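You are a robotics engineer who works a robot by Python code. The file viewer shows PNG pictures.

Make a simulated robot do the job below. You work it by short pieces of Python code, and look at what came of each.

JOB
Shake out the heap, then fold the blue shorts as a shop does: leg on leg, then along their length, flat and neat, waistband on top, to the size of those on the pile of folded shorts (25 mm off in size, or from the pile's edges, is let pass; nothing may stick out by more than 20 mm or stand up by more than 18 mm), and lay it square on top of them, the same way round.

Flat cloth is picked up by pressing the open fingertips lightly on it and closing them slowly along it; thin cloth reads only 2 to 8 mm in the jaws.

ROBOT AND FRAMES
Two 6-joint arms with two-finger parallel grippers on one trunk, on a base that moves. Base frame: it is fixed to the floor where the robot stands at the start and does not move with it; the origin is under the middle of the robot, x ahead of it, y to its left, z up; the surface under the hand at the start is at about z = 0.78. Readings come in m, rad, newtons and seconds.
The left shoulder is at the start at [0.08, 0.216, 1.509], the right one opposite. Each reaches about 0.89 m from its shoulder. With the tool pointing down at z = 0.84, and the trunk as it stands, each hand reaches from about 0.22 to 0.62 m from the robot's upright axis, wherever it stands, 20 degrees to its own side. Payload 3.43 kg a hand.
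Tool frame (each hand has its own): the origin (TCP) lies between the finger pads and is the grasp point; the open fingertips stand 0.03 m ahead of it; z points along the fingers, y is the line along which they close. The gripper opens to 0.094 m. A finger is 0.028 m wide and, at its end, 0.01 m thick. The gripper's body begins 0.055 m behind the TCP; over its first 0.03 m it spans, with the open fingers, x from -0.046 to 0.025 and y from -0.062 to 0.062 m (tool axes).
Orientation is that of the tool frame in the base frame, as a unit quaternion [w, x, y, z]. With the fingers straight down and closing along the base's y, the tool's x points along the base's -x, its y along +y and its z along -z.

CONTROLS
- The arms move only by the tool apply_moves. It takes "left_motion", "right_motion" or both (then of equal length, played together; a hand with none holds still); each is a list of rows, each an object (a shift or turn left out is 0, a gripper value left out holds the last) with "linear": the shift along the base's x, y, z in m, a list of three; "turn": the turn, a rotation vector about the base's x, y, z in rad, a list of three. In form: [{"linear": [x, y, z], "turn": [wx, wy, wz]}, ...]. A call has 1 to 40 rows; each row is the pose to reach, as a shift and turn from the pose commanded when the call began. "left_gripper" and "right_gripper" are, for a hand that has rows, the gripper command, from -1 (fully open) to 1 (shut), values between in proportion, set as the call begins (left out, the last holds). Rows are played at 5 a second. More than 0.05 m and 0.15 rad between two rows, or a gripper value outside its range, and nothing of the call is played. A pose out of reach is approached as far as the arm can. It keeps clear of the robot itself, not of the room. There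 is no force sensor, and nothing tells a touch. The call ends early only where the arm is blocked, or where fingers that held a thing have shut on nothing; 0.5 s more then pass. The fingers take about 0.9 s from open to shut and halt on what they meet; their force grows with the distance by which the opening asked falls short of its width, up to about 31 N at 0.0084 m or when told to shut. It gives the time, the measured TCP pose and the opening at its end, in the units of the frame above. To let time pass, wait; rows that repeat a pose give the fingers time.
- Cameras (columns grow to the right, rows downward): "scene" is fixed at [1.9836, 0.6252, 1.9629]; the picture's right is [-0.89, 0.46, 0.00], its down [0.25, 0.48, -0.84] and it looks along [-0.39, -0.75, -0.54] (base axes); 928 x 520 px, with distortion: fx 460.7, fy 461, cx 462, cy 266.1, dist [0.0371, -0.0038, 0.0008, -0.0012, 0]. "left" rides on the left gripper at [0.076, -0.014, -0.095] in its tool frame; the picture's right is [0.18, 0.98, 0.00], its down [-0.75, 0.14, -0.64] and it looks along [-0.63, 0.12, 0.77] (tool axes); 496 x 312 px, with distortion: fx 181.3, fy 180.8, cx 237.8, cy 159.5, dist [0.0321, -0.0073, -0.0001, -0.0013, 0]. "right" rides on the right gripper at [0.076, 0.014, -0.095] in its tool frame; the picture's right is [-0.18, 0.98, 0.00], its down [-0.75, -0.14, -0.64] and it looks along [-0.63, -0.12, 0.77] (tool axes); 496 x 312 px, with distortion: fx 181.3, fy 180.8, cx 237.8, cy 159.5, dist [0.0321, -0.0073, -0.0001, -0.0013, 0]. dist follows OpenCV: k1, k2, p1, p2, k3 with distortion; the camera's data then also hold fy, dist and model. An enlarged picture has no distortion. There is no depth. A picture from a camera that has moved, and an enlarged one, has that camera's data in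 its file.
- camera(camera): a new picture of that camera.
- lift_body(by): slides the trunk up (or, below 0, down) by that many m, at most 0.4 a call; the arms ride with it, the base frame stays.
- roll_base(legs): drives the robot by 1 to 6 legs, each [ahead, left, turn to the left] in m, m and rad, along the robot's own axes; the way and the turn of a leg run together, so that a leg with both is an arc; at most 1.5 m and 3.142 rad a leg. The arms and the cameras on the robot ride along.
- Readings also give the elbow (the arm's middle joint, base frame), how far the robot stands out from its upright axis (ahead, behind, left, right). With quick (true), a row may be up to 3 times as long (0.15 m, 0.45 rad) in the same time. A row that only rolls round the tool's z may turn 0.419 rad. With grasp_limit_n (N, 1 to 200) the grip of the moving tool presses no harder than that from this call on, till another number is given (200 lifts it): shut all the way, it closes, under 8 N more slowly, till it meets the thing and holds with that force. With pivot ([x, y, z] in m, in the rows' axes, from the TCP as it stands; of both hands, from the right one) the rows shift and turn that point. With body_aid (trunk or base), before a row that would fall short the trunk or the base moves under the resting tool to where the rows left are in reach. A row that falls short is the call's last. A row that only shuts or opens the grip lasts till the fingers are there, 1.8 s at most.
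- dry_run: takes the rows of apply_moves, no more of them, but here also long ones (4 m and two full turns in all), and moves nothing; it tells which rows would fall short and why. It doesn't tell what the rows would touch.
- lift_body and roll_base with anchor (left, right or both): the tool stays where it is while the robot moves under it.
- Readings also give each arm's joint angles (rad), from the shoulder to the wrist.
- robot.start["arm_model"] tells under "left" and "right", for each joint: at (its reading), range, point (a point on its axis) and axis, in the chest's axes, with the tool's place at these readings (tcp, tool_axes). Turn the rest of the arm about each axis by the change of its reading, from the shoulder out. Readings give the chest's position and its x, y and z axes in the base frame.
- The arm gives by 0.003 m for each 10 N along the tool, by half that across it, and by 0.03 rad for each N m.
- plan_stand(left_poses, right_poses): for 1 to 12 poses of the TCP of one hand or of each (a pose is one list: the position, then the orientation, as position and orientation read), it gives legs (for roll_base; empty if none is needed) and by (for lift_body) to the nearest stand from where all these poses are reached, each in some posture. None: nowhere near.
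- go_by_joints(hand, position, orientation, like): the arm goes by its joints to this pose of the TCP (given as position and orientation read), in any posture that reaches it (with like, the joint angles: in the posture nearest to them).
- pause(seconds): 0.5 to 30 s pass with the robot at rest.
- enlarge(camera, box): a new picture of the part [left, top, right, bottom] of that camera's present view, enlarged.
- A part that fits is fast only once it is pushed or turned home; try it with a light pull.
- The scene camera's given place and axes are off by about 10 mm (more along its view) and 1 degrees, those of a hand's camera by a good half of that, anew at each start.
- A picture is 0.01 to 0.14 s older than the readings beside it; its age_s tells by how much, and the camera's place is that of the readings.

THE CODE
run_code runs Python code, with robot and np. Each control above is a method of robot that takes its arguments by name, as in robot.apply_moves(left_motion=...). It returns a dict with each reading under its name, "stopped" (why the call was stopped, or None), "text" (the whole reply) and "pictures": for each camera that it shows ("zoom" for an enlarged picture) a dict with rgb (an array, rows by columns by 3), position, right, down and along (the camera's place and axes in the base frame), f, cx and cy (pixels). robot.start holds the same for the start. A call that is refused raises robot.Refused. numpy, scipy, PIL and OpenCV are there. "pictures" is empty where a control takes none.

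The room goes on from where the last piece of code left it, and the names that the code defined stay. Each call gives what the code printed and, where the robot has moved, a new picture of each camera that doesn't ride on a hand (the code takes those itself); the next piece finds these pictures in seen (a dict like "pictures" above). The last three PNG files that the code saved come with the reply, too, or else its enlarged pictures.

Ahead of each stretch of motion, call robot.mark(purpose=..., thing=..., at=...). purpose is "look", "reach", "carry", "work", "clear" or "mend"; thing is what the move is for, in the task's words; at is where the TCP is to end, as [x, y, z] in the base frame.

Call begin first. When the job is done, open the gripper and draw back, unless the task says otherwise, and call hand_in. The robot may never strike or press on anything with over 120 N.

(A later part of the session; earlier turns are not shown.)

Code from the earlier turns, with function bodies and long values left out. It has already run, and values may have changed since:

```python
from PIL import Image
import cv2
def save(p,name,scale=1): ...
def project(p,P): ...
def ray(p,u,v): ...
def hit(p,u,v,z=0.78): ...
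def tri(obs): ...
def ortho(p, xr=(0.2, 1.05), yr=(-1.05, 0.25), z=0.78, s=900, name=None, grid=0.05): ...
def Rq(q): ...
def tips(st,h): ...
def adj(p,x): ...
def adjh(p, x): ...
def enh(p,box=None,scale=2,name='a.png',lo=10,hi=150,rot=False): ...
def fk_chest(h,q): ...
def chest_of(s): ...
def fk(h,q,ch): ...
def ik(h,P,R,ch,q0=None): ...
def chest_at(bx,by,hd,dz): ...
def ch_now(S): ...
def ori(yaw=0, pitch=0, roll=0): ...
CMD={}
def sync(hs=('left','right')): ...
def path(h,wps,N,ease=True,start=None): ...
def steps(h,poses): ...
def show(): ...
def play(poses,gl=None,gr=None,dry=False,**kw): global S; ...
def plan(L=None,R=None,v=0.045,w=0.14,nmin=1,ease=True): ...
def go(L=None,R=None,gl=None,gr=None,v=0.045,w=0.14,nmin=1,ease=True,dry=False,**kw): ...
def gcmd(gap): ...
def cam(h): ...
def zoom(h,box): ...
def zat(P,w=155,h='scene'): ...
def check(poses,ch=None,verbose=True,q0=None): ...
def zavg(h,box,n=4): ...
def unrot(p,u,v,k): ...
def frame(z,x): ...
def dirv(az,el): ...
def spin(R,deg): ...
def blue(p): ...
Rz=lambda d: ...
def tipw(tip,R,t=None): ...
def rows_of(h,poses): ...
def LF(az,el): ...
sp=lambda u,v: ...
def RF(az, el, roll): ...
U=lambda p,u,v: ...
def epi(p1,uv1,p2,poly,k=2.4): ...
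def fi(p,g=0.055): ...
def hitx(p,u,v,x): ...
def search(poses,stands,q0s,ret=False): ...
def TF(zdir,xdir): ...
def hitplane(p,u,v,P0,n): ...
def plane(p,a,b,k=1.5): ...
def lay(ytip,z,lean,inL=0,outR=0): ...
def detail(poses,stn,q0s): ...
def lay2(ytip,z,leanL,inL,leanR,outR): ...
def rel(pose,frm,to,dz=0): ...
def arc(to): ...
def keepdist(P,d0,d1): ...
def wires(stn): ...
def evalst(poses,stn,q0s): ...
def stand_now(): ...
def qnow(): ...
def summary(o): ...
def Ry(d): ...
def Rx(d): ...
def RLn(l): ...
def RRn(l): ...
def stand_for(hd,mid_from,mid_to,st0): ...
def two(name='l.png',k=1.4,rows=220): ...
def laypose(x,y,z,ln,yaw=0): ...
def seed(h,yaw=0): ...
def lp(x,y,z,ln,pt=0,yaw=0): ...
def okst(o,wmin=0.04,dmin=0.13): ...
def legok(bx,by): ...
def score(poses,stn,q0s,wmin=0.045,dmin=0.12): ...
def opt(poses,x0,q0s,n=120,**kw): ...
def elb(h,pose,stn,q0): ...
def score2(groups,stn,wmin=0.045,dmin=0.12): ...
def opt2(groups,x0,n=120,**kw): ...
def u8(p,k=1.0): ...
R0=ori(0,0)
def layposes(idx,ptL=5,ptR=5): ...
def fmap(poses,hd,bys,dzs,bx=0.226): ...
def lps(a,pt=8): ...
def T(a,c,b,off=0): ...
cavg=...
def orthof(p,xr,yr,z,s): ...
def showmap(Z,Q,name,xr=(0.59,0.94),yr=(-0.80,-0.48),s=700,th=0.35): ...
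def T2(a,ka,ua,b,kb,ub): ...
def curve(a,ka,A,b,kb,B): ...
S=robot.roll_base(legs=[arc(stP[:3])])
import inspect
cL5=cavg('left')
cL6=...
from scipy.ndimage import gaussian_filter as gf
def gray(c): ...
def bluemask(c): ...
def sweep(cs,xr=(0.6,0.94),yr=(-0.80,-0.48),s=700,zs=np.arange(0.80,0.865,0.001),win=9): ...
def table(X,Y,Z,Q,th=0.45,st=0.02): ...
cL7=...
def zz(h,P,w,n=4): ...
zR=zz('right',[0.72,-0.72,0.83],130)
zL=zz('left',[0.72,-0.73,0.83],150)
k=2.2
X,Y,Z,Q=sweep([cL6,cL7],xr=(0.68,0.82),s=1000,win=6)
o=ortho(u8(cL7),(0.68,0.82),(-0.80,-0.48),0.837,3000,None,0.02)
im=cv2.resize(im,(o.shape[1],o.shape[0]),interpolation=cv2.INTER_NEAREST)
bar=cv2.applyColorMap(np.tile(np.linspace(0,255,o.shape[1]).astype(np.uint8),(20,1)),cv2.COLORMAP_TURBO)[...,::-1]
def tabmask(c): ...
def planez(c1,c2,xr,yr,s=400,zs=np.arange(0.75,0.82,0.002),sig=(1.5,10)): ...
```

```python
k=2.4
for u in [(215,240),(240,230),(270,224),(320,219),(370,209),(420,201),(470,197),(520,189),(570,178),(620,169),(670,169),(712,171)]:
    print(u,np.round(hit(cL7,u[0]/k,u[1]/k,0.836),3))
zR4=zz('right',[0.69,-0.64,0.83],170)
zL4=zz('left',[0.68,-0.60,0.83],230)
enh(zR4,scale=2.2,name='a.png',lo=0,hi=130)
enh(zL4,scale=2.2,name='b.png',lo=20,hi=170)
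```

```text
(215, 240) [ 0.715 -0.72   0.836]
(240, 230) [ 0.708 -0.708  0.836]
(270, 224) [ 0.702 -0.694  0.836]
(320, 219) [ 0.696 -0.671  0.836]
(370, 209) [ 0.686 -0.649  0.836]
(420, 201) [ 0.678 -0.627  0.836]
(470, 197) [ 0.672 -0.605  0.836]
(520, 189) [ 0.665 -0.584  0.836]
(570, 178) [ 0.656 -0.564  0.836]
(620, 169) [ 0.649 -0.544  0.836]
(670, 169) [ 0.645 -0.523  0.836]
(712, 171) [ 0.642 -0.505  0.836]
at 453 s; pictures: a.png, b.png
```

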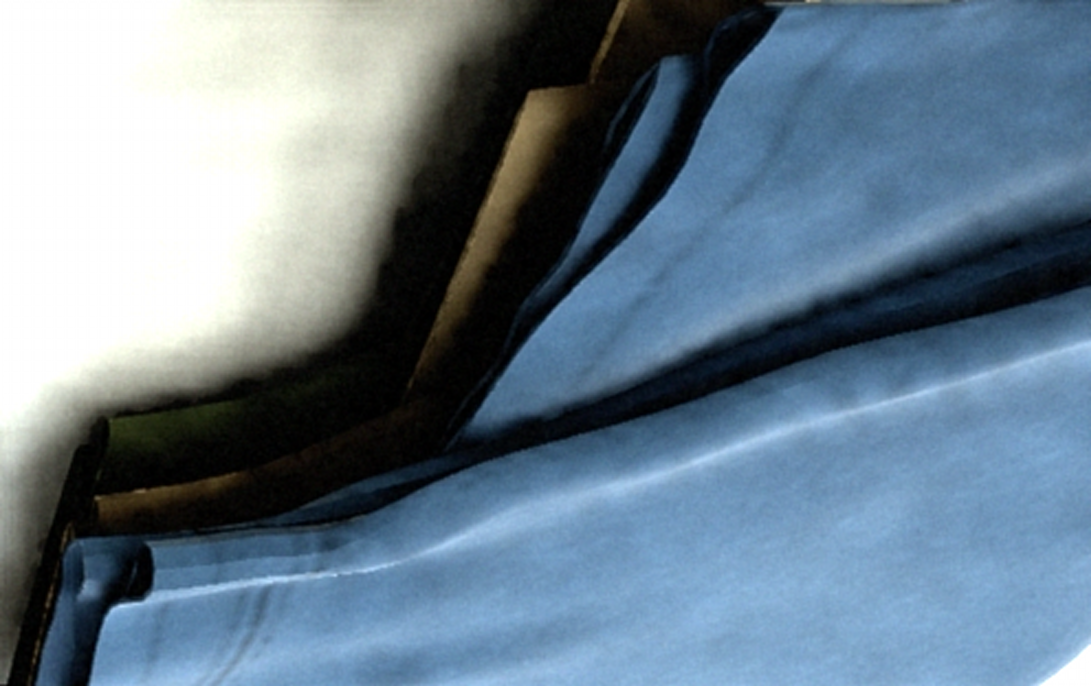

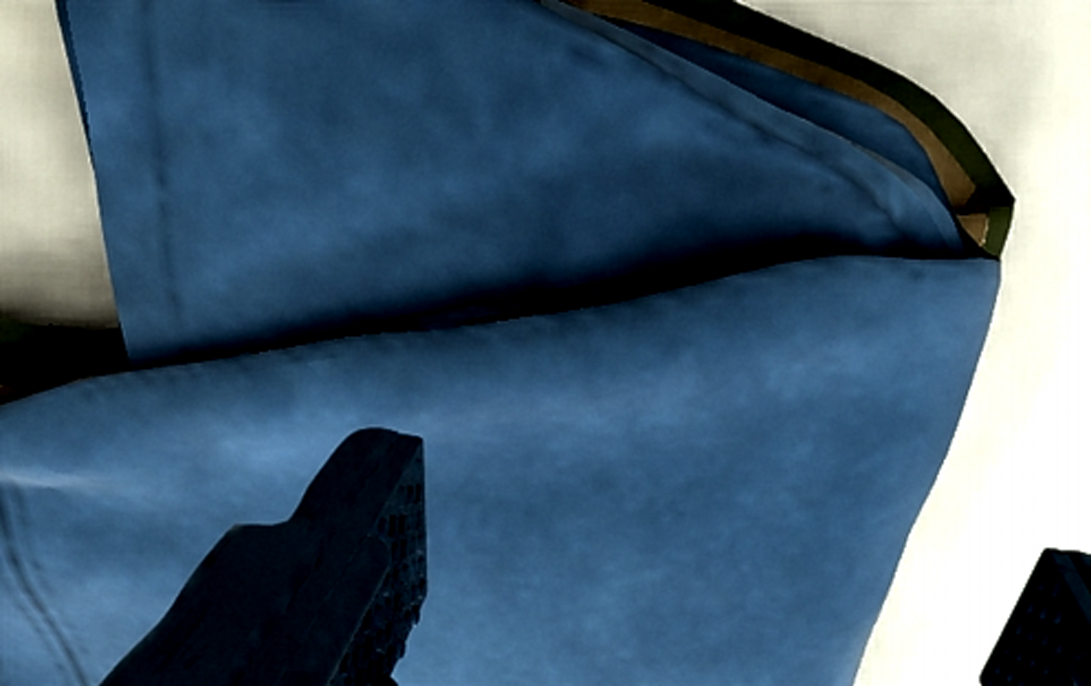

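```python
def sweep2(cs,xr,yr,s=1000,zs=np.arange(0.805,0.86,0.001),win=7,sh=(0,0)):
    H=int((xr[1]-xr[0])*s);W=int((yr[1]-yr[0])*s)
    X=xr[1]-np.arange(H)/s;Y=yr[1]-np.arange(W)/s
    G=[np.log(gray(c)+5) for c in cs]
    def bm(c):
        im=cv2.GaussianBlur(c['rgb'].astype(np.float32),(0,0),1);b=im[...,2];r=im[...,0]
        return cv2.erode(((b>1.3*r)&(b>50)&(r>22)).astype(np.uint8),np.ones((5,5),np.uint8)).astype(np.float32)
    M=[bm(c) for c in cs];out=[]
    for z in zs:
        P=np.stack([X[:,None]+0*Y[None],Y[None]+0*X[:,None],np.full((H,W),z)],-1);I=[];m=1
        for j,(c,g,mm) in enumerate(zip(cs,G,M)):
            uv=project(c,P+(np.array([sh[0],sh[1],0]) if j else 0)).astype(np.float32)
            I.append(cv2.remap(g,uv[...,0],uv[...,1],cv2.INTER_LINEAR));m=m*cv2.remap(mm,uv[...,0],uv[...,1],cv2.INTER_NEAREST)
        F=[(gf(a*m,1.3)/(gf(m,1.3)+1e-6)-gf(a*m,4)/(gf(m,4)+1e-6))*m for a in I]
        F=[np.clip(f,-0.015,0.015) for f in F]
        n=gf(F[0]*F[1],win)/np.sqrt(gf(F[0]**2,win)*gf(F[1]**2,win)+1e-14);n[gf(m,3)<0.7]=-1;out.append(n)
    out=np.array(out);return X,Y,zs[out.argmax(0)],out.max(0)
zR5=zz('right',[0.72,-0.60,0.83],170,n=8)
zL5=zz('left',[0.72,-0.60,0.83],230,n=8)
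X,Y,Z,Q=sweep2([zL5,zR5],(0.60,0.82),(-0.79,-0.49))
print(np.percentile(Q[Q>-1],[10,50,90]))
table(X,Y,Z,Q,th=0.4)
im=cv2.applyColorMap(np.clip((Z-0.815)/0.03*255,0,255).astype(np.uint8),cv2.COLORMAP_TURBO)[...,::-1].copy();im[Q<0.4]=0
o=ortho(u8(cL7),(0.60,0.82),(-0.79,-0.49),0.837,2500,None,0.02)
im=cv2.resize(im,(o.shape[1],o.shape[0]),interpolation=cv2.INTER_NEAREST)
bar=cv2.applyColorMap(np.tile(np.linspace(0,255,o.shape[1]).astype(np.uint8),(20,1)),cv2.COLORMAP_TURBO)[...,::-1]
Image.fromarray(np.vstack([im,bar,o])).save('h.png')
```

```text
[0.21621901 0.46962166 0.68941361]
      -0.50 -0.52 -0.54 -0.56 -0.58 -0.60 -0.62 -0.64 -0.66 -0.68 -0.70 -0.72 -0.74 -0.76 -0.78
0.92      .     .     .     .    48    20     .    20     .     .     .     .     .     .     .
0.90      .     .     .     .    48    20     .    20     .     .     .     .     .     .     .
0.88      .     .     .     .    48    20     .    20     .     .     .     .     .     .     .
0.86      .     .     .     .    48    20     .    20     .     .     .     .     .     .     .
0.84      .     .     .     .    48    20     .    20     .     .     .     .     .     .     .
0.82      .     .     .     .    48    20     .    20     .     .     .     .     .     .     .
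0.80      .     .    17    17     .    18     .     .     .     .     .     .     .     .     .
0.78      .     .    19    18    18    19    20     .     .     .     .    23    23     .     .
0.76      .     .     .    18     .     .    21     .     .     .    25    27    27     .     .
0.74      .     .     .     .    18    19    20     .     .    54    56    29    18     .     .
0.72      .     .     .     .     .     .    26     .    28    31    31    30     .     .     .
0.70      .     .     .     .     .     .    30    24    33    52     .     .     .     .     .
0.68      .     .     .     .     .     .     .     .    22    20     .     .     .     .     .
0.66      .     .     .     .     .     .     .    24    25    21     .     .     .     .     .
0.64      .     .     .     .     .     .     .     .     .     .     .     .     .     .     .
0.62      .     .     .     .     .     .     .     .     .     .     .     .     .     .     .
0.60      .     .     .     .     .     .     .     .     .     .     .     .     .     .     .
at 453 s; pictures: h.png
```

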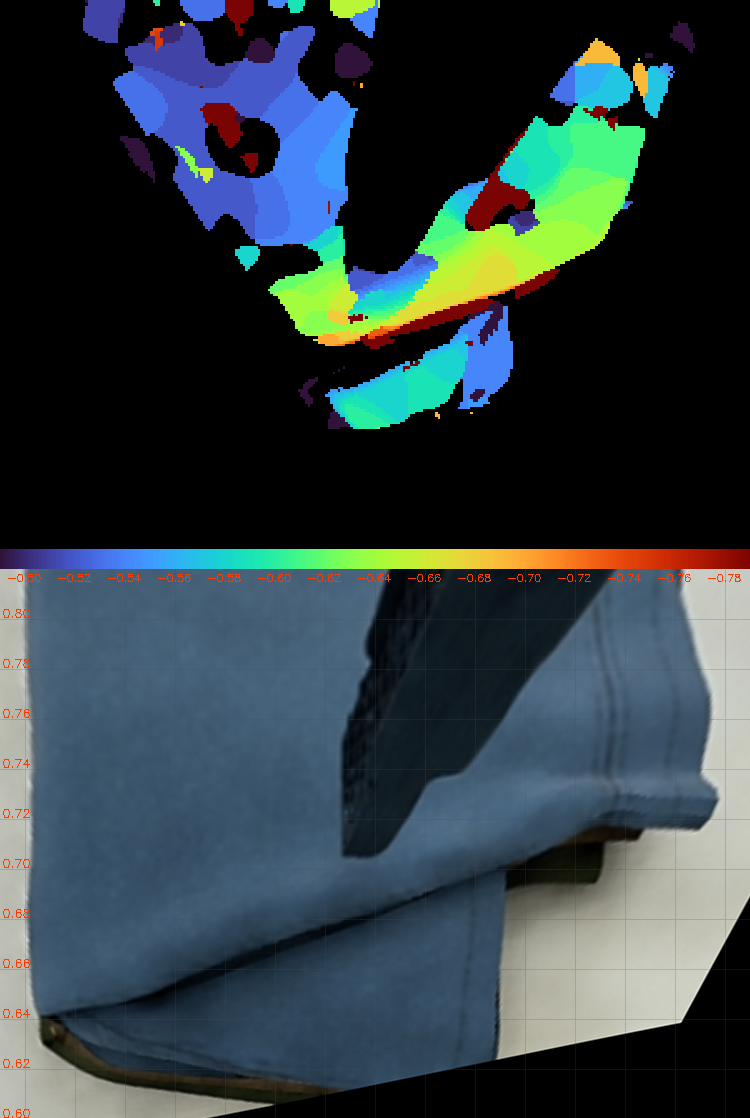

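```python
boxR=None
def zRfix(n=4):
    global boxR
    if boxR is None:
        c=cam('right');u,v=project(c,[0.70,-0.66,0.83]);w=170;hh=w*312/496
        x0=np.clip(u-w/2,0,496-w);y0=np.clip(v-hh/2,0,312-hh);boxR=[x0,y0,x0+w,y0+hh]
    return zavg('right',boxR,n)
zb0=zRfix()
RSm=ori(18,0)
robot.mark(purpose="work",thing="blue shorts: press the side seam flat",at=[0.684,-0.598,0.8465])
P=plan(L=[([0.684,-0.598,0.885],RSm)],v=0.025,w=0.12,nmin=5)
r=play(P,dry=True)
if 'every row' in r['text']:
    play(P,gl=gcmd(0.03))
    P=plan(L=[([0.684,-0.598,0.8465],RSm)],v=0.012,nmin=5)
    r=play(P,dry=True)
    if 'every row' in r['text']:
        play(P)
        c=cavg('left',3);enh(c,scale=2,name='b.png',lo=0,hi=200)
        enh(zRfix(),scale=2,name='a.png',lo=0,hi=130)
```

```text
every row is in reach
left [0.6836, -0.5966, 0.8852] err [-0.0004  0.0014  0.0002] 0.002 gap 0.0304 q [0.246, -0.18, 0.0, 1.969, 0.002, -1.789, 0.728] el [0.392, -0.468, 1.058]
right [0.5734, -0.914, 0.9253] err [0.0003 0.0019 0.0005] 0.002 gap 0.0502 q [-0.429, 0.171, 0.0, 1.703, 0.023, -1.791, -0.208] el [0.25, -0.843, 1.07]
t 454.5 stopped None base [0.2225, -0.5999, -0.658] chest z 1.4207
every row is in reach
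left [0.6838, -0.5967, 0.8508] err [-0.0002  0.0013  0.0043] 0.005 gap 0.0304 q [0.246, -0.182, 0.0, 1.861, 0.002, -1.676, 0.726] el [0.391, -0.468, 1.058]
right [0.5724, -0.9139, 0.9257] err [-0.0007  0.002   0.0009] 0.003 gap 0.0502 q [-0.429, 0.171, 0.0, 1.703, 0.023, -1.789, -0.208] el [0.25, -0.843, 1.07]
t 455.9 stopped None base [0.2225, -0.5999, -0.658] chest z 1.4209
at 456 s; pictures: scene, b.png, a.png
```

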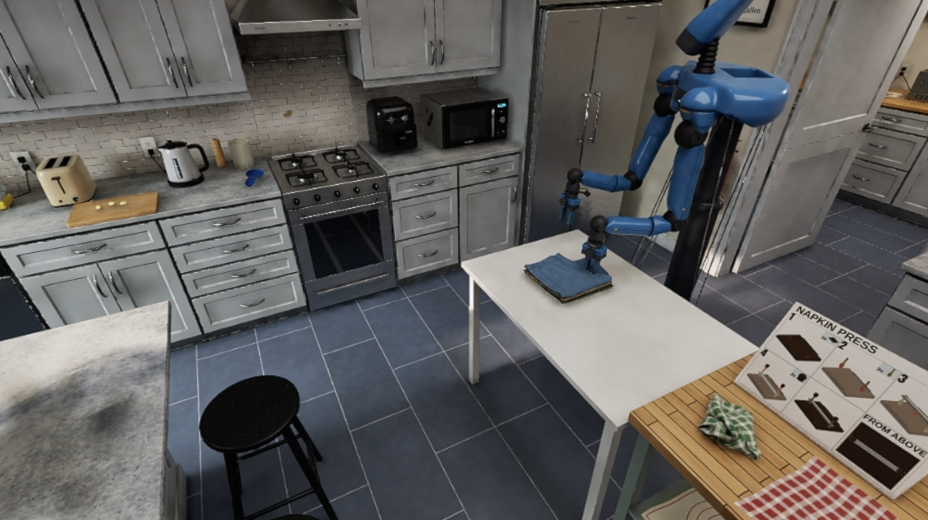

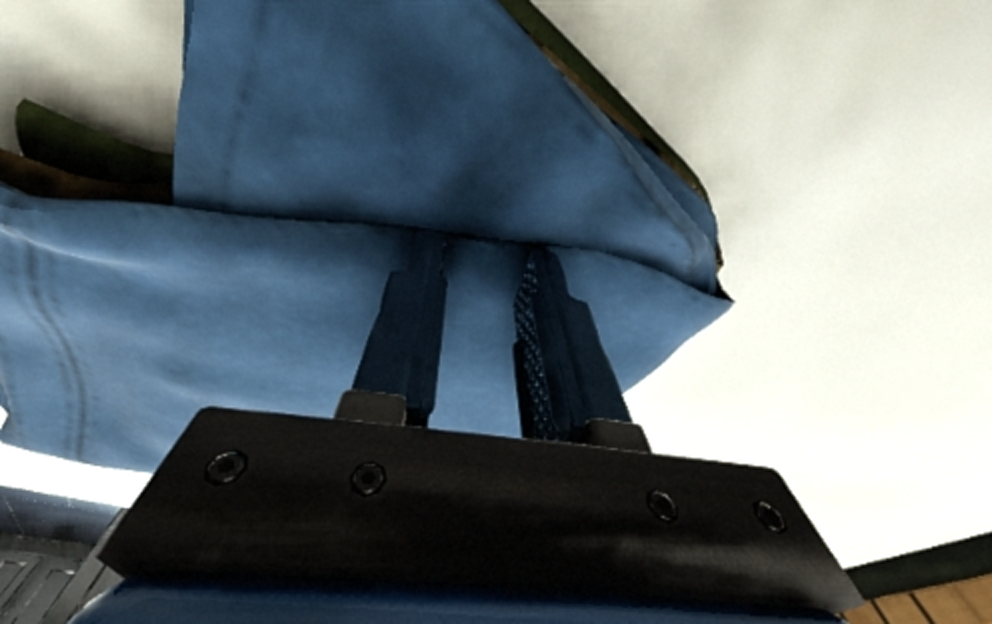

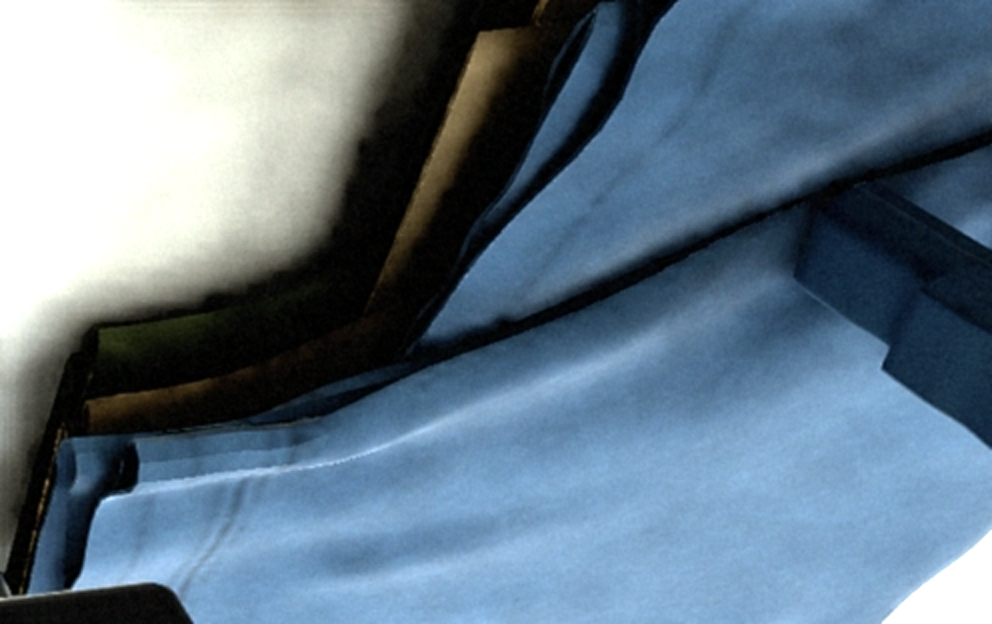

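```python
zb1=zRfix()
print('finger corner',T2(zb1,2,(808,204),c,2,(406,231)), 'expected', np.round(np.array([0.6838,-0.5967,0.8508])+RSm@np.array([0.014,-0.025,0.03]),3))
robot.mark(purpose="work",thing="blue shorts: press the side seam flat",at=[0.709,-0.672,0.845])
P=plan(L=[([0.684,-0.599,0.882],RSm),([0.696,-0.635,0.893],RSm),([0.709,-0.672,0.887],RSm)],v=0.03,nmin=6)
r=play(P,dry=True)
if 'every row' in r['text']:
    play(P)
    zb2=zRfix()
    f=lambda p:cv2.resize((np.clip(p['rgb']/130,0,1)*255).astype(np.uint8),None,fx=2,fy=2,interpolation=cv2.INTER_CUBIC)
    Image.fromarray(np.vstack([f(zb0),f(zb2)])).save('a.png')
```

```text
finger corner (array([ 0.689, -0.627,  0.811]), 0.0006) expected [ 0.678 -0.625  0.821]
every row is in reach
left [0.7087, -0.6709, 0.8877] err [-0.0003  0.0011  0.0007] 0.002 gap 0.0304 q [0.077, -0.021, 0.0, 1.819, 0.002, -1.796, 0.894] el [0.443, -0.496, 1.058]
right [0.5735, -0.914, 0.9253] err [0.0004 0.0019 0.0005] 0.002 gap 0.0502 q [-0.429, 0.171, 0.0, 1.703, 0.023, -1.791, -0.208] el [0.25, -0.843, 1.07]
t 457.5 stopped None base [0.2225, -0.5999, -0.658] chest z 1.4207
at 458 s; pictures: scene, a.png
```

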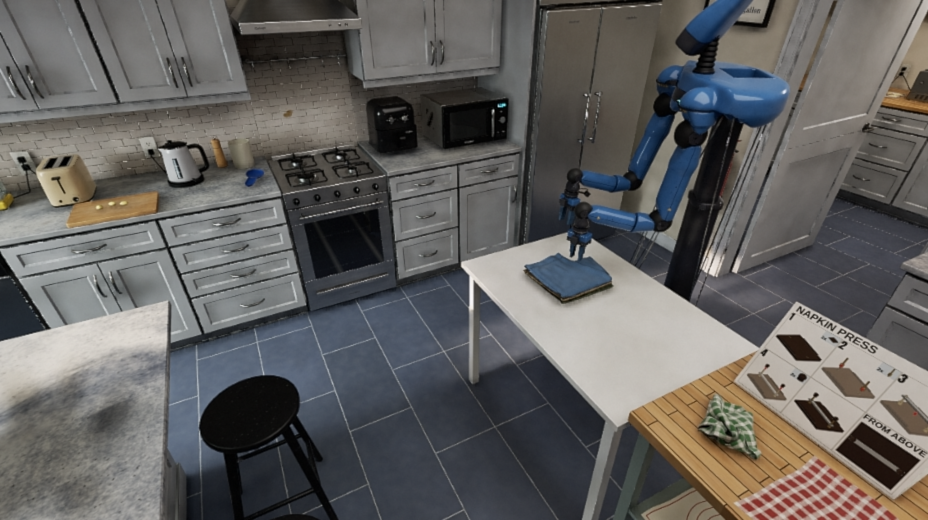

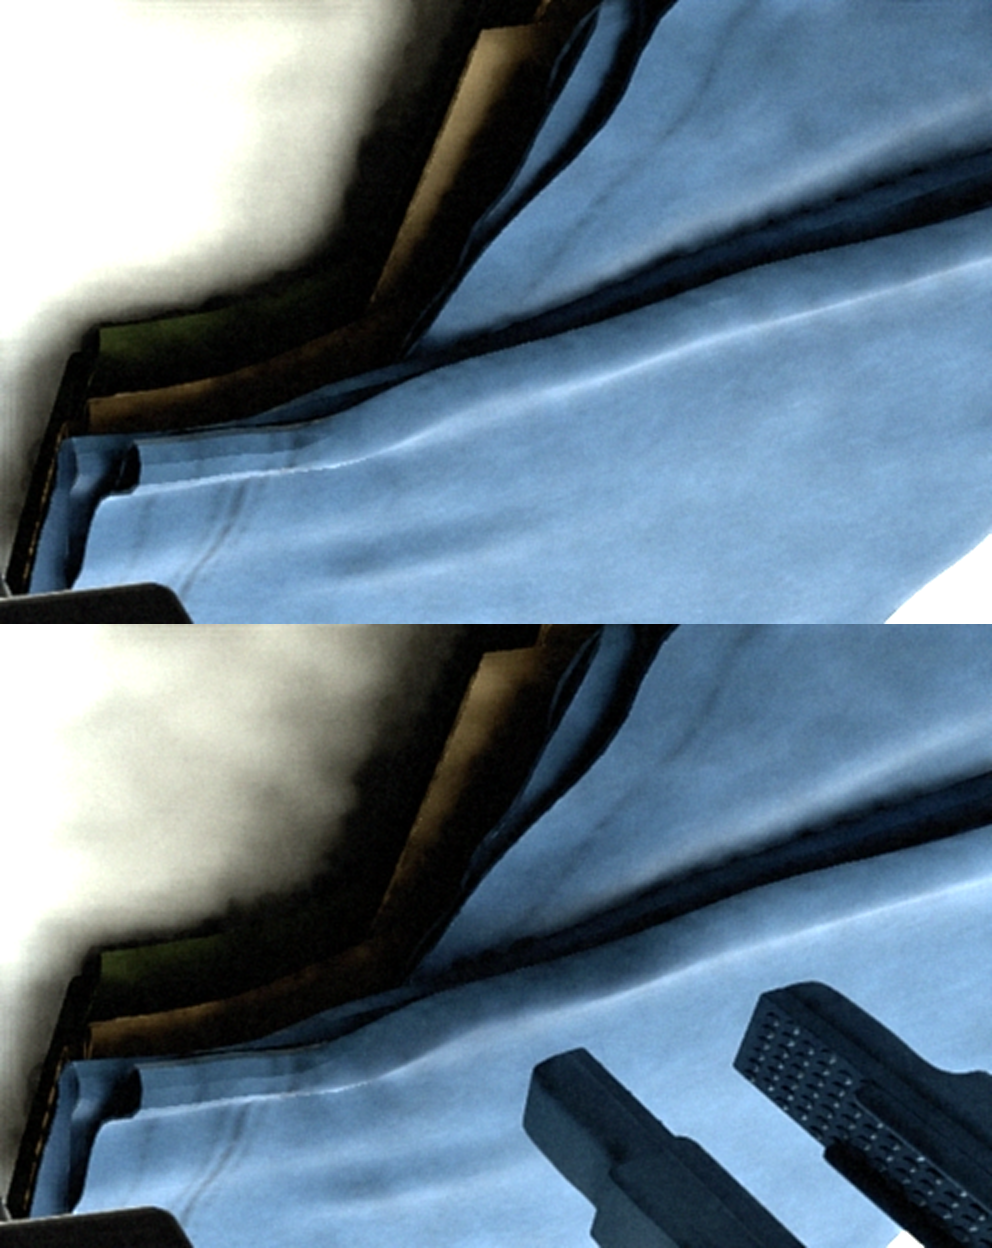

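```python
zR6=zz('right',[0.715,-0.70,0.84],150,n=8)
zL6=zz('left',[0.715,-0.70,0.84],330,n=8)
enh(zR6,scale=2.2,name='a.png',lo=0,hi=130)
enh(zL6,scale=2.2,name='b.png',lo=0,hi=150)
X,Y,Z,Q=sweep2([zL6,zR6],(0.64,0.80),(-0.79,-0.56),win=6)
im=cv2.applyColorMap(np.clip((Z-0.815)/0.03*255,0,255).astype(np.uint8),cv2.COLORMAP_TURBO)[...,::-1].copy();im[Q<0.4]=0
o=ortho(u8(zL6),(0.64,0.80),(-0.79,-0.56),0.832,3500,None,0.02)
im=cv2.resize(im,(o.shape[1],o.shape[0]),interpolation=cv2.INTER_NEAREST)
bar=cv2.applyColorMap(np.tile(np.linspace(0,255,o.shape[1]).astype(np.uint8),(20,1)),cv2.COLORMAP_TURBO)[...,::-1]
Image.fromarray(np.vstack([im,bar,o])).save('h.png')
```

```text
at 458 s; pictures: a.png, b.png, h.png
```

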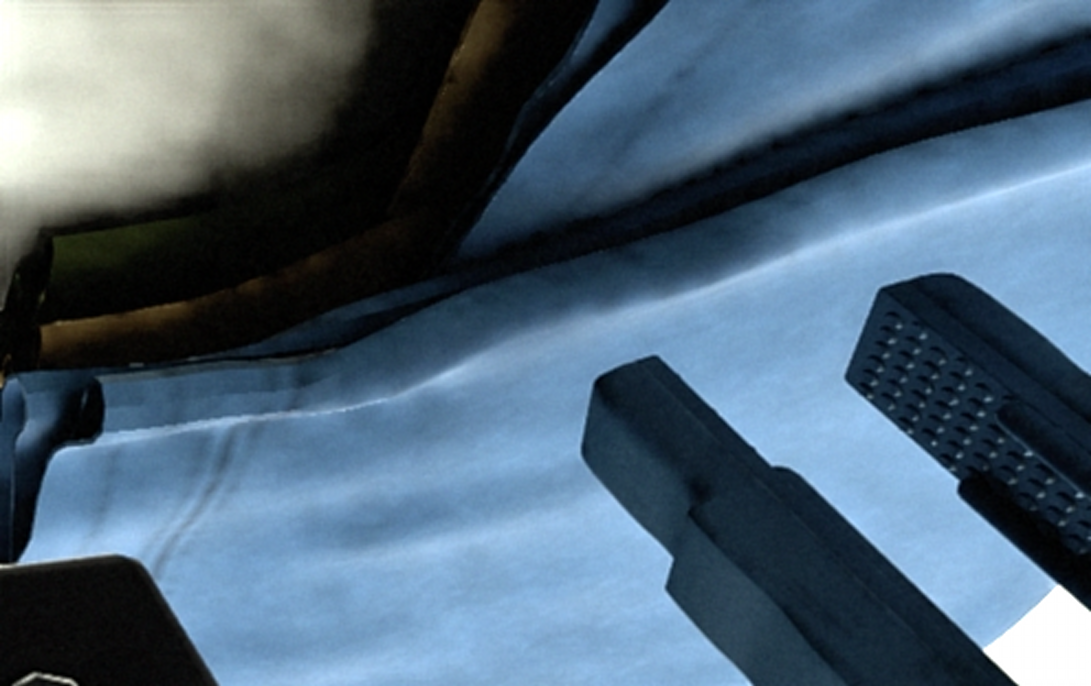

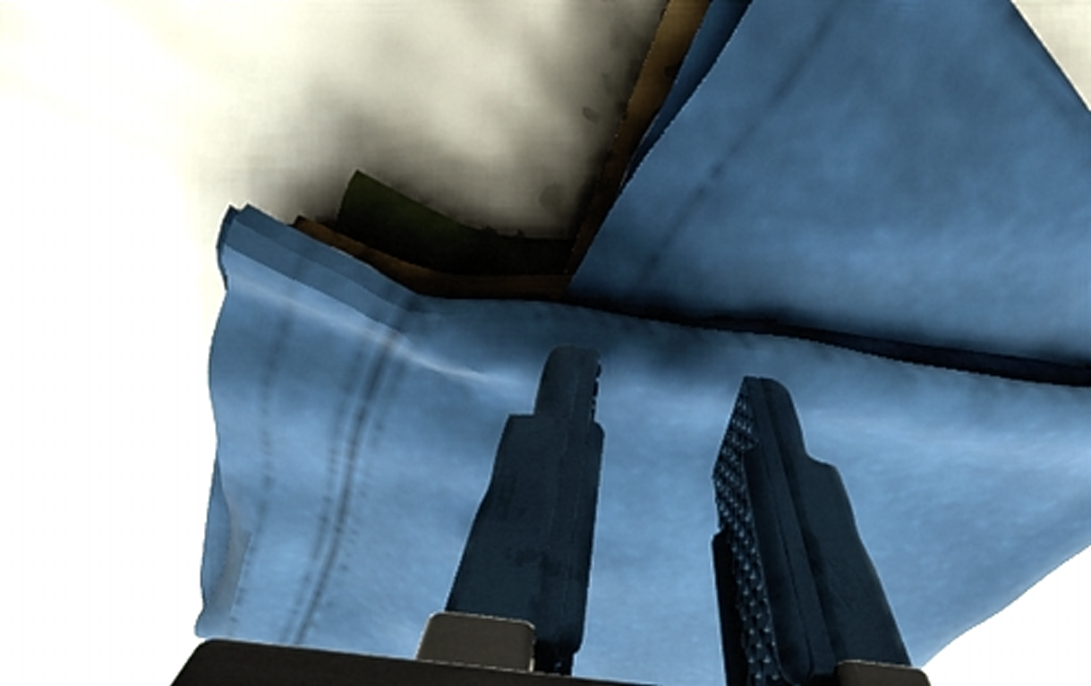

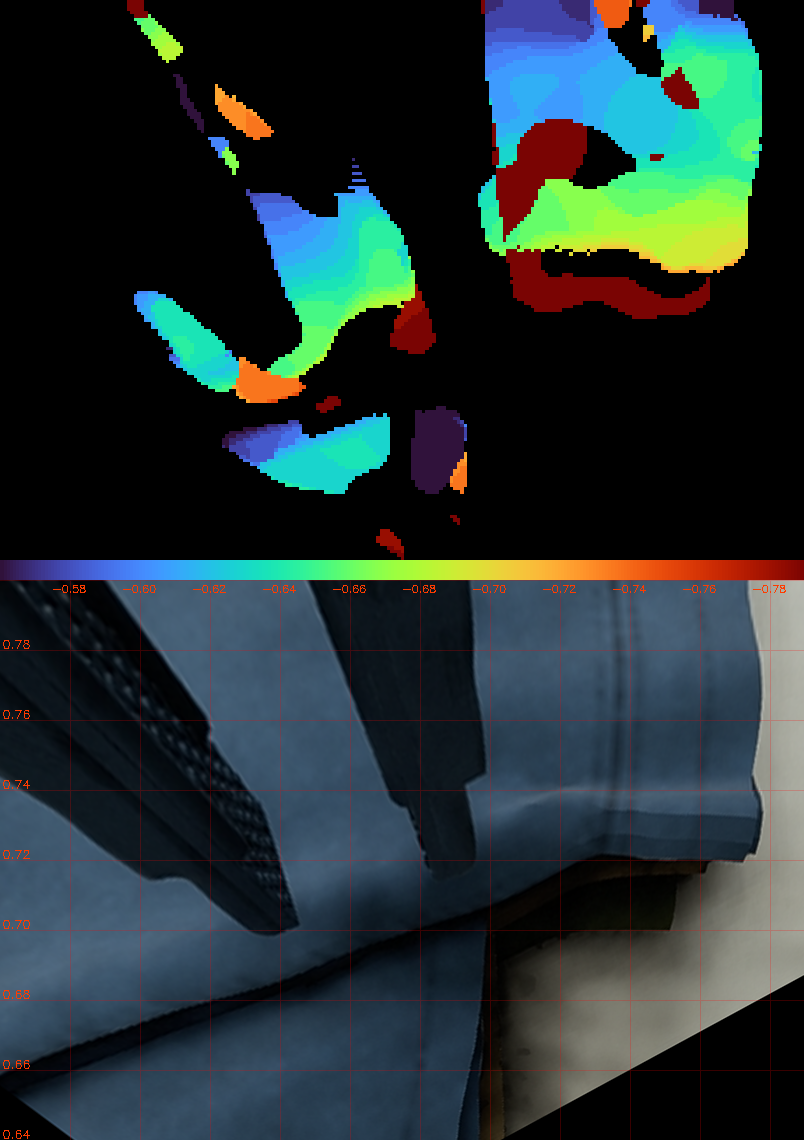

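```python
k=2.2
tcp=np.array([0.7087,-0.6709,0.8877])
print('tip inner near (+y finger)',T2(zR6,k,(880,288),zL6,k,(745,377)),np.round(tcp+RSm@np.array([0.012,0.0152,0.03]),3))
print('tip inner far (+y finger)',T2(zR6,k,(845,376),zL6,k,(713,477)),np.round(tcp+RSm@np.array([-0.012,0.0152,0.03]),3))
print('tip outer near (-y finger)',T2(zR6,k,(597,379),zL6,k,(552,349)),np.round(tcp+RSm@np.array([0.012,-0.025,0.03]),3))
print('tip inner near (-y finger)',T2(zR6,k,(654,355),zL6,k,(597,349)))
print('waist top',T2(zR6,k,(99,436),zL6,k,(223,247)))
print('waist outer',T2(zR6,k,(99,378),zL6,k,(246,205)))
print('lower roll',T2(zR6,k,(12,374),zL6,k,(231,206)))
print('seam',T2(zR6,k,(288,412),zL6,k,(395,328)))
print('tan',T2(zR6,k,(41,325),zL6,k,(298,215)))
print('olive',T2(zR6,k,(52,237),zL6,k,(357,170)))
table(X,Y,Z,Q,th=0.4,st=0.015)
```

```text
tip inner near (+y finger) (array([ 0.699, -0.654,  0.847]), 0.0046) [ 0.693 -0.66   0.858]
tip inner far (+y finger) (array([ 0.733, -0.639,  0.841]), 0.0028) [ 0.715 -0.653  0.858]
tip outer near (-y finger) (array([ 0.713, -0.698,  0.849]), 0.002) [ 0.705 -0.698  0.858]
tip inner near (-y finger) (array([ 0.709, -0.689,  0.848]), 0.0028)
waist top (array([ 0.732, -0.776,  0.834]), 0.0003)
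waist outer (array([ 0.723, -0.775,  0.826]), 0.0001)
lower roll (array([ 0.733, -0.785,  0.812]), 0.0008)
seam (array([ 0.736, -0.735,  0.83 ]), 0.0012)
tan (array([ 0.734, -0.773,  0.799]), 0.0006)
olive (array([ 0.721, -0.766,  0.783]), 0.0018)
      -0.50 -0.52 -0.53 -0.55 -0.56 -0.58 -0.59 -0.61 -0.62 -0.64 -0.65 -0.67 -0.68 -0.70 -0.71 -0.73 -0.74 -0.76 -0.77 -0.79
0.92      .     .     .     .     .     .     .     .     .     .     .     .     .     .    17    16     .    18     .     .
0.91      .     .     .     .     .     .     .     .     .     .     .     .     .     .    17    16     .    18     .     .
0.89      .     .     .     .     .     .     .     .     .     .     .     .     .     .    17    16     .    18     .     .
0.88      .     .     .     .     .     .     .     .     .     .     .     .     .     .    17    16     .    18     .     .
0.86      .     .     .     .     .     .     .     .     .     .     .     .     .     .    17    16     .    18     .     .
0.84      .     .     .     .     .     .     .     .     .     .     .     .     .     .    17    16     .    18     .     .
0.83      .     .     .     .     .     .     .     .     .     .     .     .     .     .    17    16     .    18     .     .
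0.81      .     .     .     .     .     .     .     .     .     .     .     .     .     .    17    16     .    18     .     .
0.80      .     .     .     .     .     .     .     .     .     .     .     .     .     .    17    16     .    18     .     .
0.78      .     .     .     .     .     .     .    30     .     .     .     .     .     .    20    21     .    26    26     .
0.77      .     .     .     .     .     .     .     .     .     .     .     .     .     .    22    21    23    56    26     .
0.75      .     .     .     .     .     .     .     .     .     .     .     .     .     .    56    57     .    25    26     .
0.74      .     .     .     .     .     .     .     .     .    19     .    24     .     .    58    29    28    30    30     .
0.72      .     .     .     .     .     .     .     .     .     .    23    27     .     .    59     .     .    32     .     .
0.71      .     .     .     .     .     .     .    25     .     .    27     .    59     .     .     .    59     .     .     .
0.69      .     .     .     .     .     .     .     .    24     .     .     .     .     .     .     .     .     .     .     .
0.68      .     .     .     .     .     .     .     .     .     .     .    23    14     .     .     .     .     .     .     .
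0.66      .     .     .     .     .     .     .     .     .     .    24     .    14     .     .     .     .     .     .     .
0.65      .     .     .     .     .     .     .     .     .     .     .     .     .     .     .     .     .     .     .     .
0.63      .     .     .     .     .     .     .     .     .     .     .     .     .     .     .     .     .     .     .     .
0.62      .     .     .     .     .     .     .     .     .     .     .     .     .     .     .     .     .     .     .     .
0.60      .     .     .     .     .     .     .     .     .     .     .     .     .     .     .     .     .     .     .     .
at 458 s; pictures: none, as the robot has not moved
```

```python
RWc=ori(4,0)
robot.mark(purpose="work",thing="blue shorts: press the waist corner flat",at=[0.727,-0.748,0.842])
P=plan(L=[([0.727,-0.748,0.885],RWc)],v=0.025,w=0.1,nmin=4)
r=play(P,dry=True)
if 'every row' in r['text']:
    play(P)
    P=plan(L=[([0.727,-0.748,0.842],RWc)],v=0.012,nmin=6)
    r=play(P,dry=True)
    if 'every row' in r['text']:
        play(P)
        c=cavg('left',3);enh(c,scale=2,name='b.png',lo=0,hi=200)
        enh(zRfix(),scale=2,name='a.png',lo=0,hi=130)
```

```text
every row is in reach
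left [0.7269, -0.7472, 0.8859] err [-0.0001  0.0008  0.0009] 0.008 gap 0.0304 q [-0.052, 0.147, 0.0, 1.614, 0.007, -1.763, 0.785] el [0.486, -0.538, 1.068]
right [0.5736, -0.9142, 0.9252] err [0.0005 0.0017 0.0004] 0.002 gap 0.0502 q [-0.429, 0.171, 0.0, 1.703, 0.023, -1.791, -0.208] el [0.25, -0.843, 1.07]
t 458.8 stopped None base [0.2225, -0.5999, -0.658] chest z 1.4206
every row is in reach
left [0.7269, -0.7472, 0.8476] err [-0.0001  0.0008  0.0056] 0.007 gap 0.0304 q [-0.052, 0.147, 0.0, 1.491, 0.005, -1.634, 0.787] el [0.486, -0.538, 1.068]
right [0.5721, -0.9134, 0.9259] err [-0.001   0.0025  0.0011] 0.003 gap 0.0502 q [-0.429, 0.171, 0.0, 1.703, 0.023, -1.789, -0.208] el [0.25, -0.843, 1.07]
t 460.3 stopped None base [0.2225, -0.5999, -0.658] chest z 1.4209
at 460 s; pictures: scene, b.png, a.png
```

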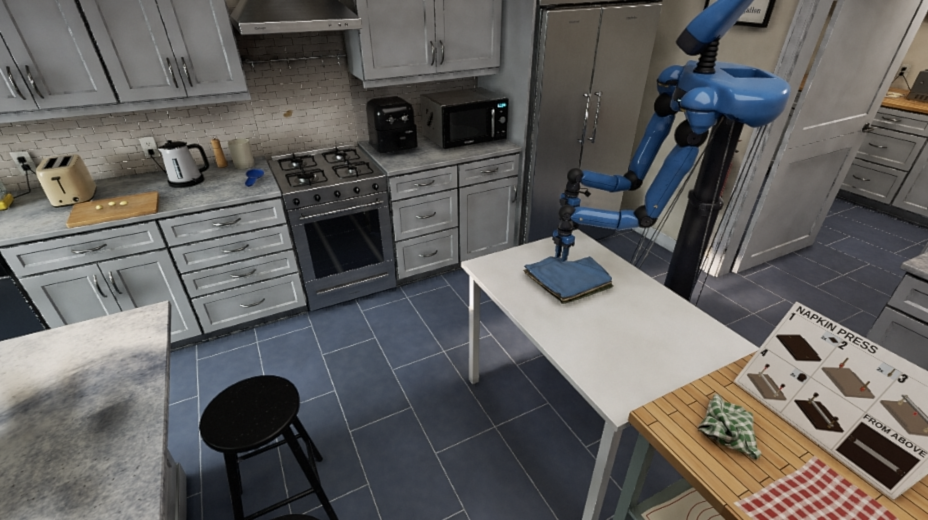

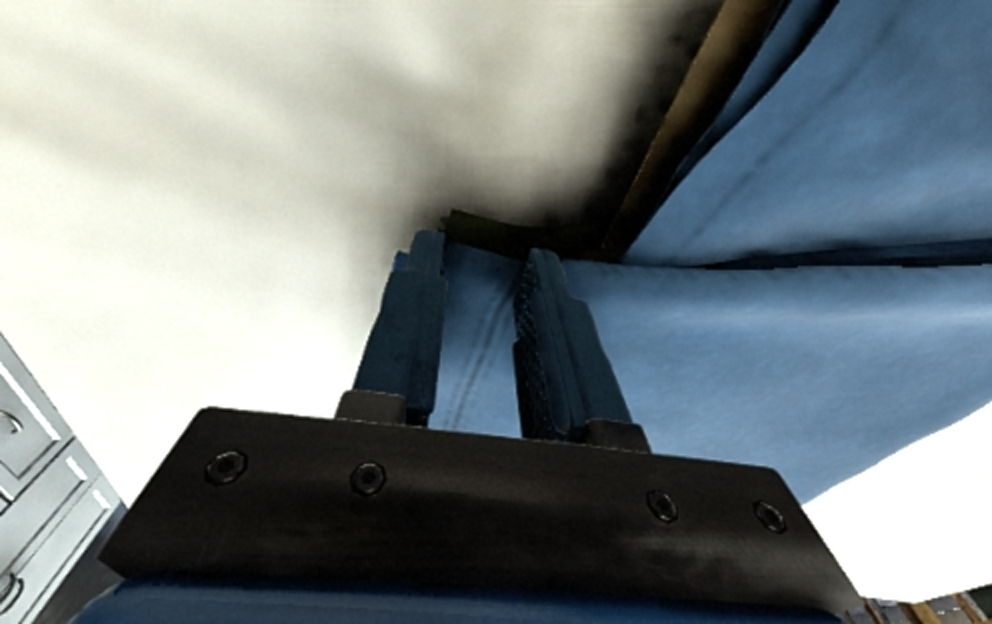

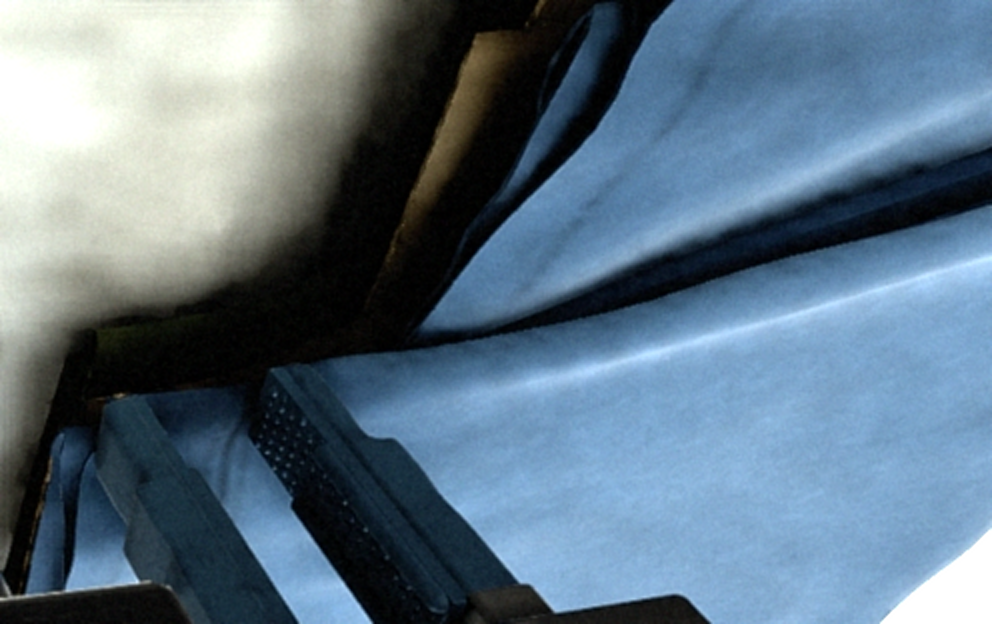

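```python
S=robot.pause(seconds=2.0)
robot.mark(purpose="clear",thing="blue shorts",at=[0.70,-0.66,0.92])
P=plan(L=[([0.727,-0.748,0.885],RWc),([0.70,-0.66,0.92],R0)],v=0.03,w=0.1,nmin=7)
r=play(P,dry=True)
if 'every row' in r['text']:
    play(P)
    zb3=zRfix()
    Image.fromarray(np.vstack([f(zb0),f(zb3)])).save('a.png')
    zL7=zz('left',[0.72,-0.72,0.84],220,n=5)
    enh(zL7,scale=2,name='b.png',lo=0,hi=150)
```

```text
every row is in reach
left [0.6993, -0.6584, 0.9204] err [-0.0007  0.0016  0.0004] 0.006 gap 0.0304 q [0.094, -0.045, 0.0, 1.948, 0.005, -1.902, 0.569] el [0.436, -0.491, 1.057]
right [0.5734, -0.9138, 0.9255] err [0.0003 0.0021 0.0007] 0.002 gap 0.0502 q [-0.429, 0.171, 0.0, 1.705, 0.023, -1.791, -0.208] el [0.25, -0.843, 1.07]
t 464.0 stopped None base [0.2225, -0.5999, -0.658] chest z 1.4207
at 464 s; pictures: scene, a.png, b.png
```

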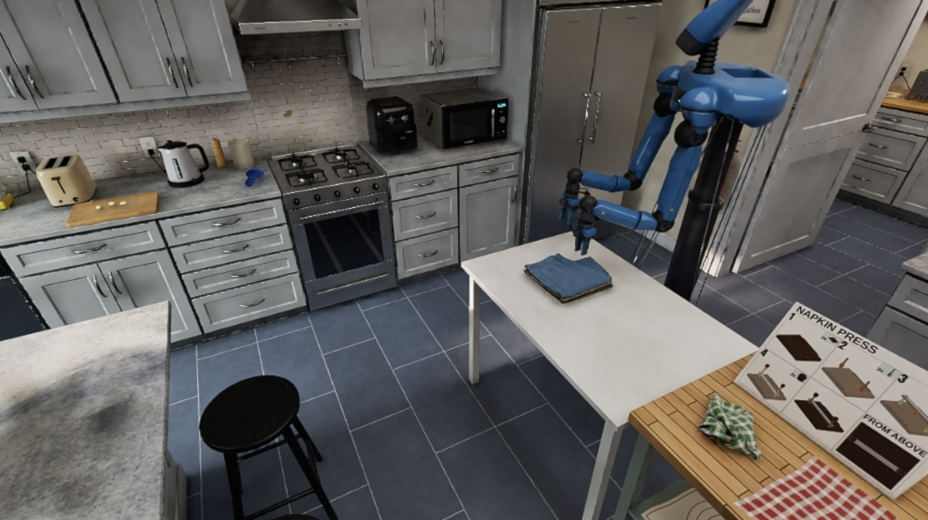

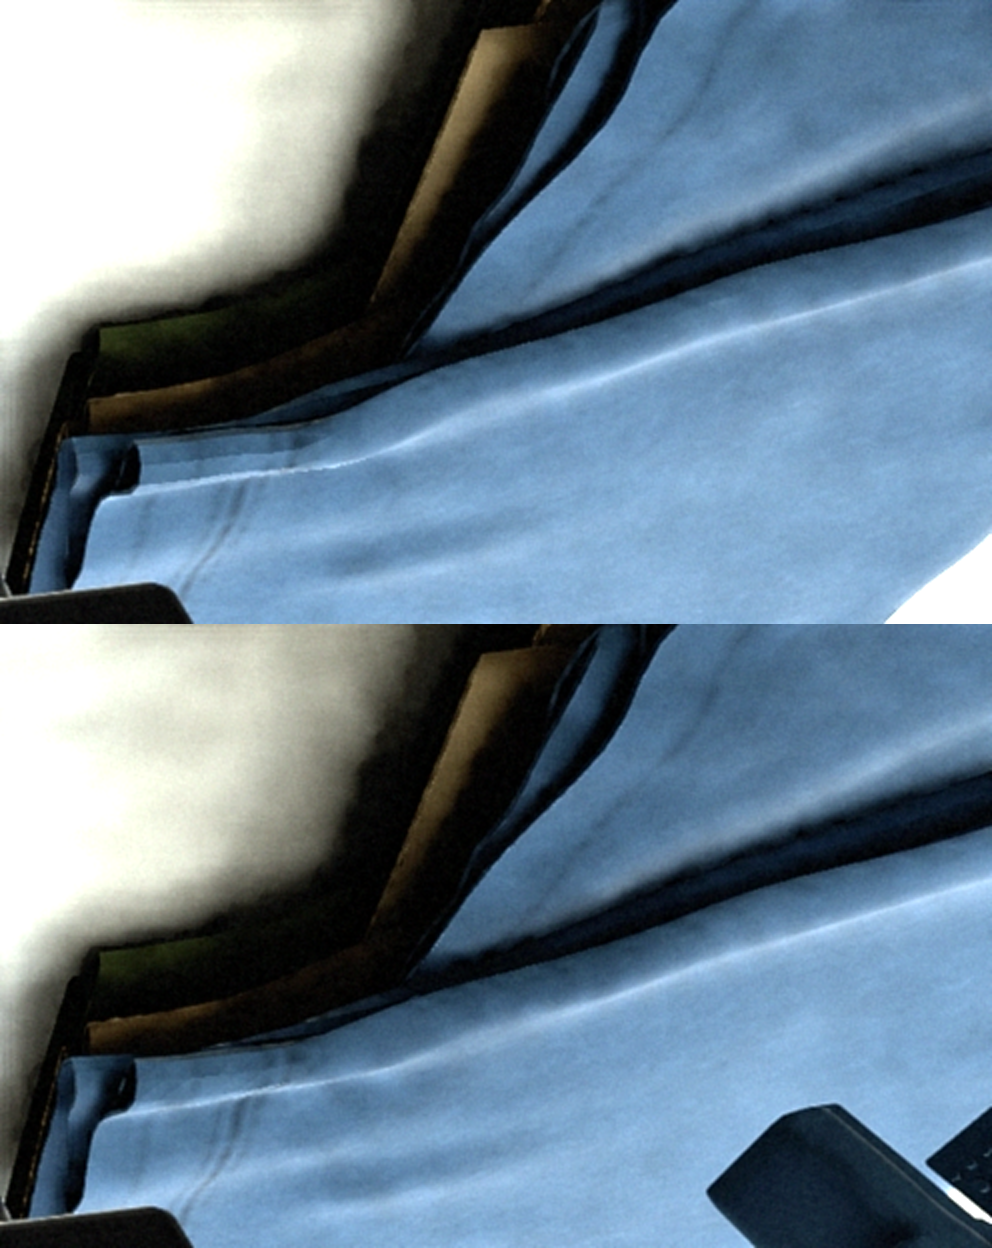

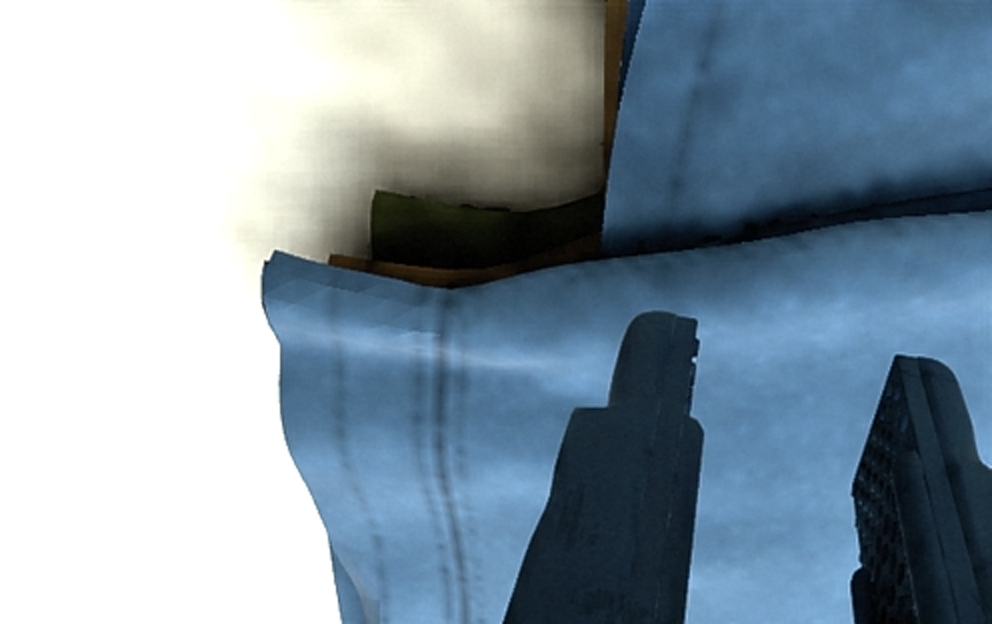

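```python
k=2
print('outer',T2(zb3,k,(133,1059-624),zL7,k,(274,251)))
print('top',T2(zb3,k,(131,1102-624),zL7,k,(264,300)))
print('top2',T2(zb3,k,(124,1113-624),zL7,k,(270,325)))
print('seam',T2(zb3,k,(245,1098-624),zL7,k,(443,355)))
print('tan',T2(zb3,k,(89,1027-624),zL7,k,(331,254)))
print('olive',T2(zb3,k,(100,953-624),zL7,k,(376,191)))
X,Y,Z,Q=sweep2([zL7,zb3],(0.64,0.80),(-0.79,-0.56),win=6)
for x in np.arange(0.79,0.65,-0.01):
    i=np.argmin(abs(X-x));print('%.2f '%x+' '.join(('%3d'%round((Z[i,np.argmin(abs(Y-y))]-0.8)*1000) if Q[i,np.argmin(abs(Y-y))]>0.4 else '  .') for y in np.arange(-0.60,-0.785,-0.01)))
zS2=zz('scene',[0.78,-0.63,0.83],110)
enh(zS2,scale=1.3,name='c.png',lo=0,hi=170)
```

```text
outer (array([ 0.722, -0.775,  0.824]), 0.0002)
top (array([ 0.732, -0.776,  0.831]), 0.0001)
top2 (array([ 0.739, -0.776,  0.829]), 0.0005)
seam (array([ 0.747, -0.739,  0.821]), 0.002)
tan (array([ 0.734, -0.774,  0.799]), 0.0013)
olive (array([ 0.721, -0.766,  0.783]), 0.0014)
0.79   .   .  38  16  17  17  18   .   .   .   .   .  19  19   .  23  23   .   .
0.78   .   .  38  16  39  18  18   .   .   .   .   .  22  23  49  24  27  27   .
0.77   .   .   .  40  40  18  19   .   .   .   .  24  23  23  53  24  26  35   .
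0.76   .   .   .   .   .  18  19   .   .   .   .  54  26  24  23  23  24  37   .
0.75   .   .   .  44   .  18  46   .   .   .  23  55  26  25  24  24  25  25   .
0.74   .   .   .  45   .  36  32   .   .   .  25  27  27  26  25  25  28  28   .
0.73   .   .   .   .  23  23  25   .   .   .  28  28  23  29  29  24  29  30   .
0.72   .   .   .  25  25  25  27  29   .   .  29  28  31  57  59   .  37   .   .
0.71   .  27  27  27  27  29  29  29  31  33  59  59  59  58  59   .   .   .   .
0.70   .  28  28  27  27  30  31   .   .   .   .   .   .   .   .   .   .   .   .
0.69   .  31  27  28  32   .  57  18  14   .   .   .   .   .   .   .   .   .   .
0.68   .   .   .   .   .   .  21  23   .  12   .   .   .   .   .   .   .   .   .
0.67   .   .  14  20  22  23  25  24  15  34   .   .   .   .   .   .   .   .   .
0.66   .   .  20  23  22  23   .   .   .   .   .   .   .   .   .   .   .   .   .
0.65   .   .   .  24   .  38  38   .   .   .   .   .   .   .   .   .   .   .   .
at 464 s; pictures: c.png
```

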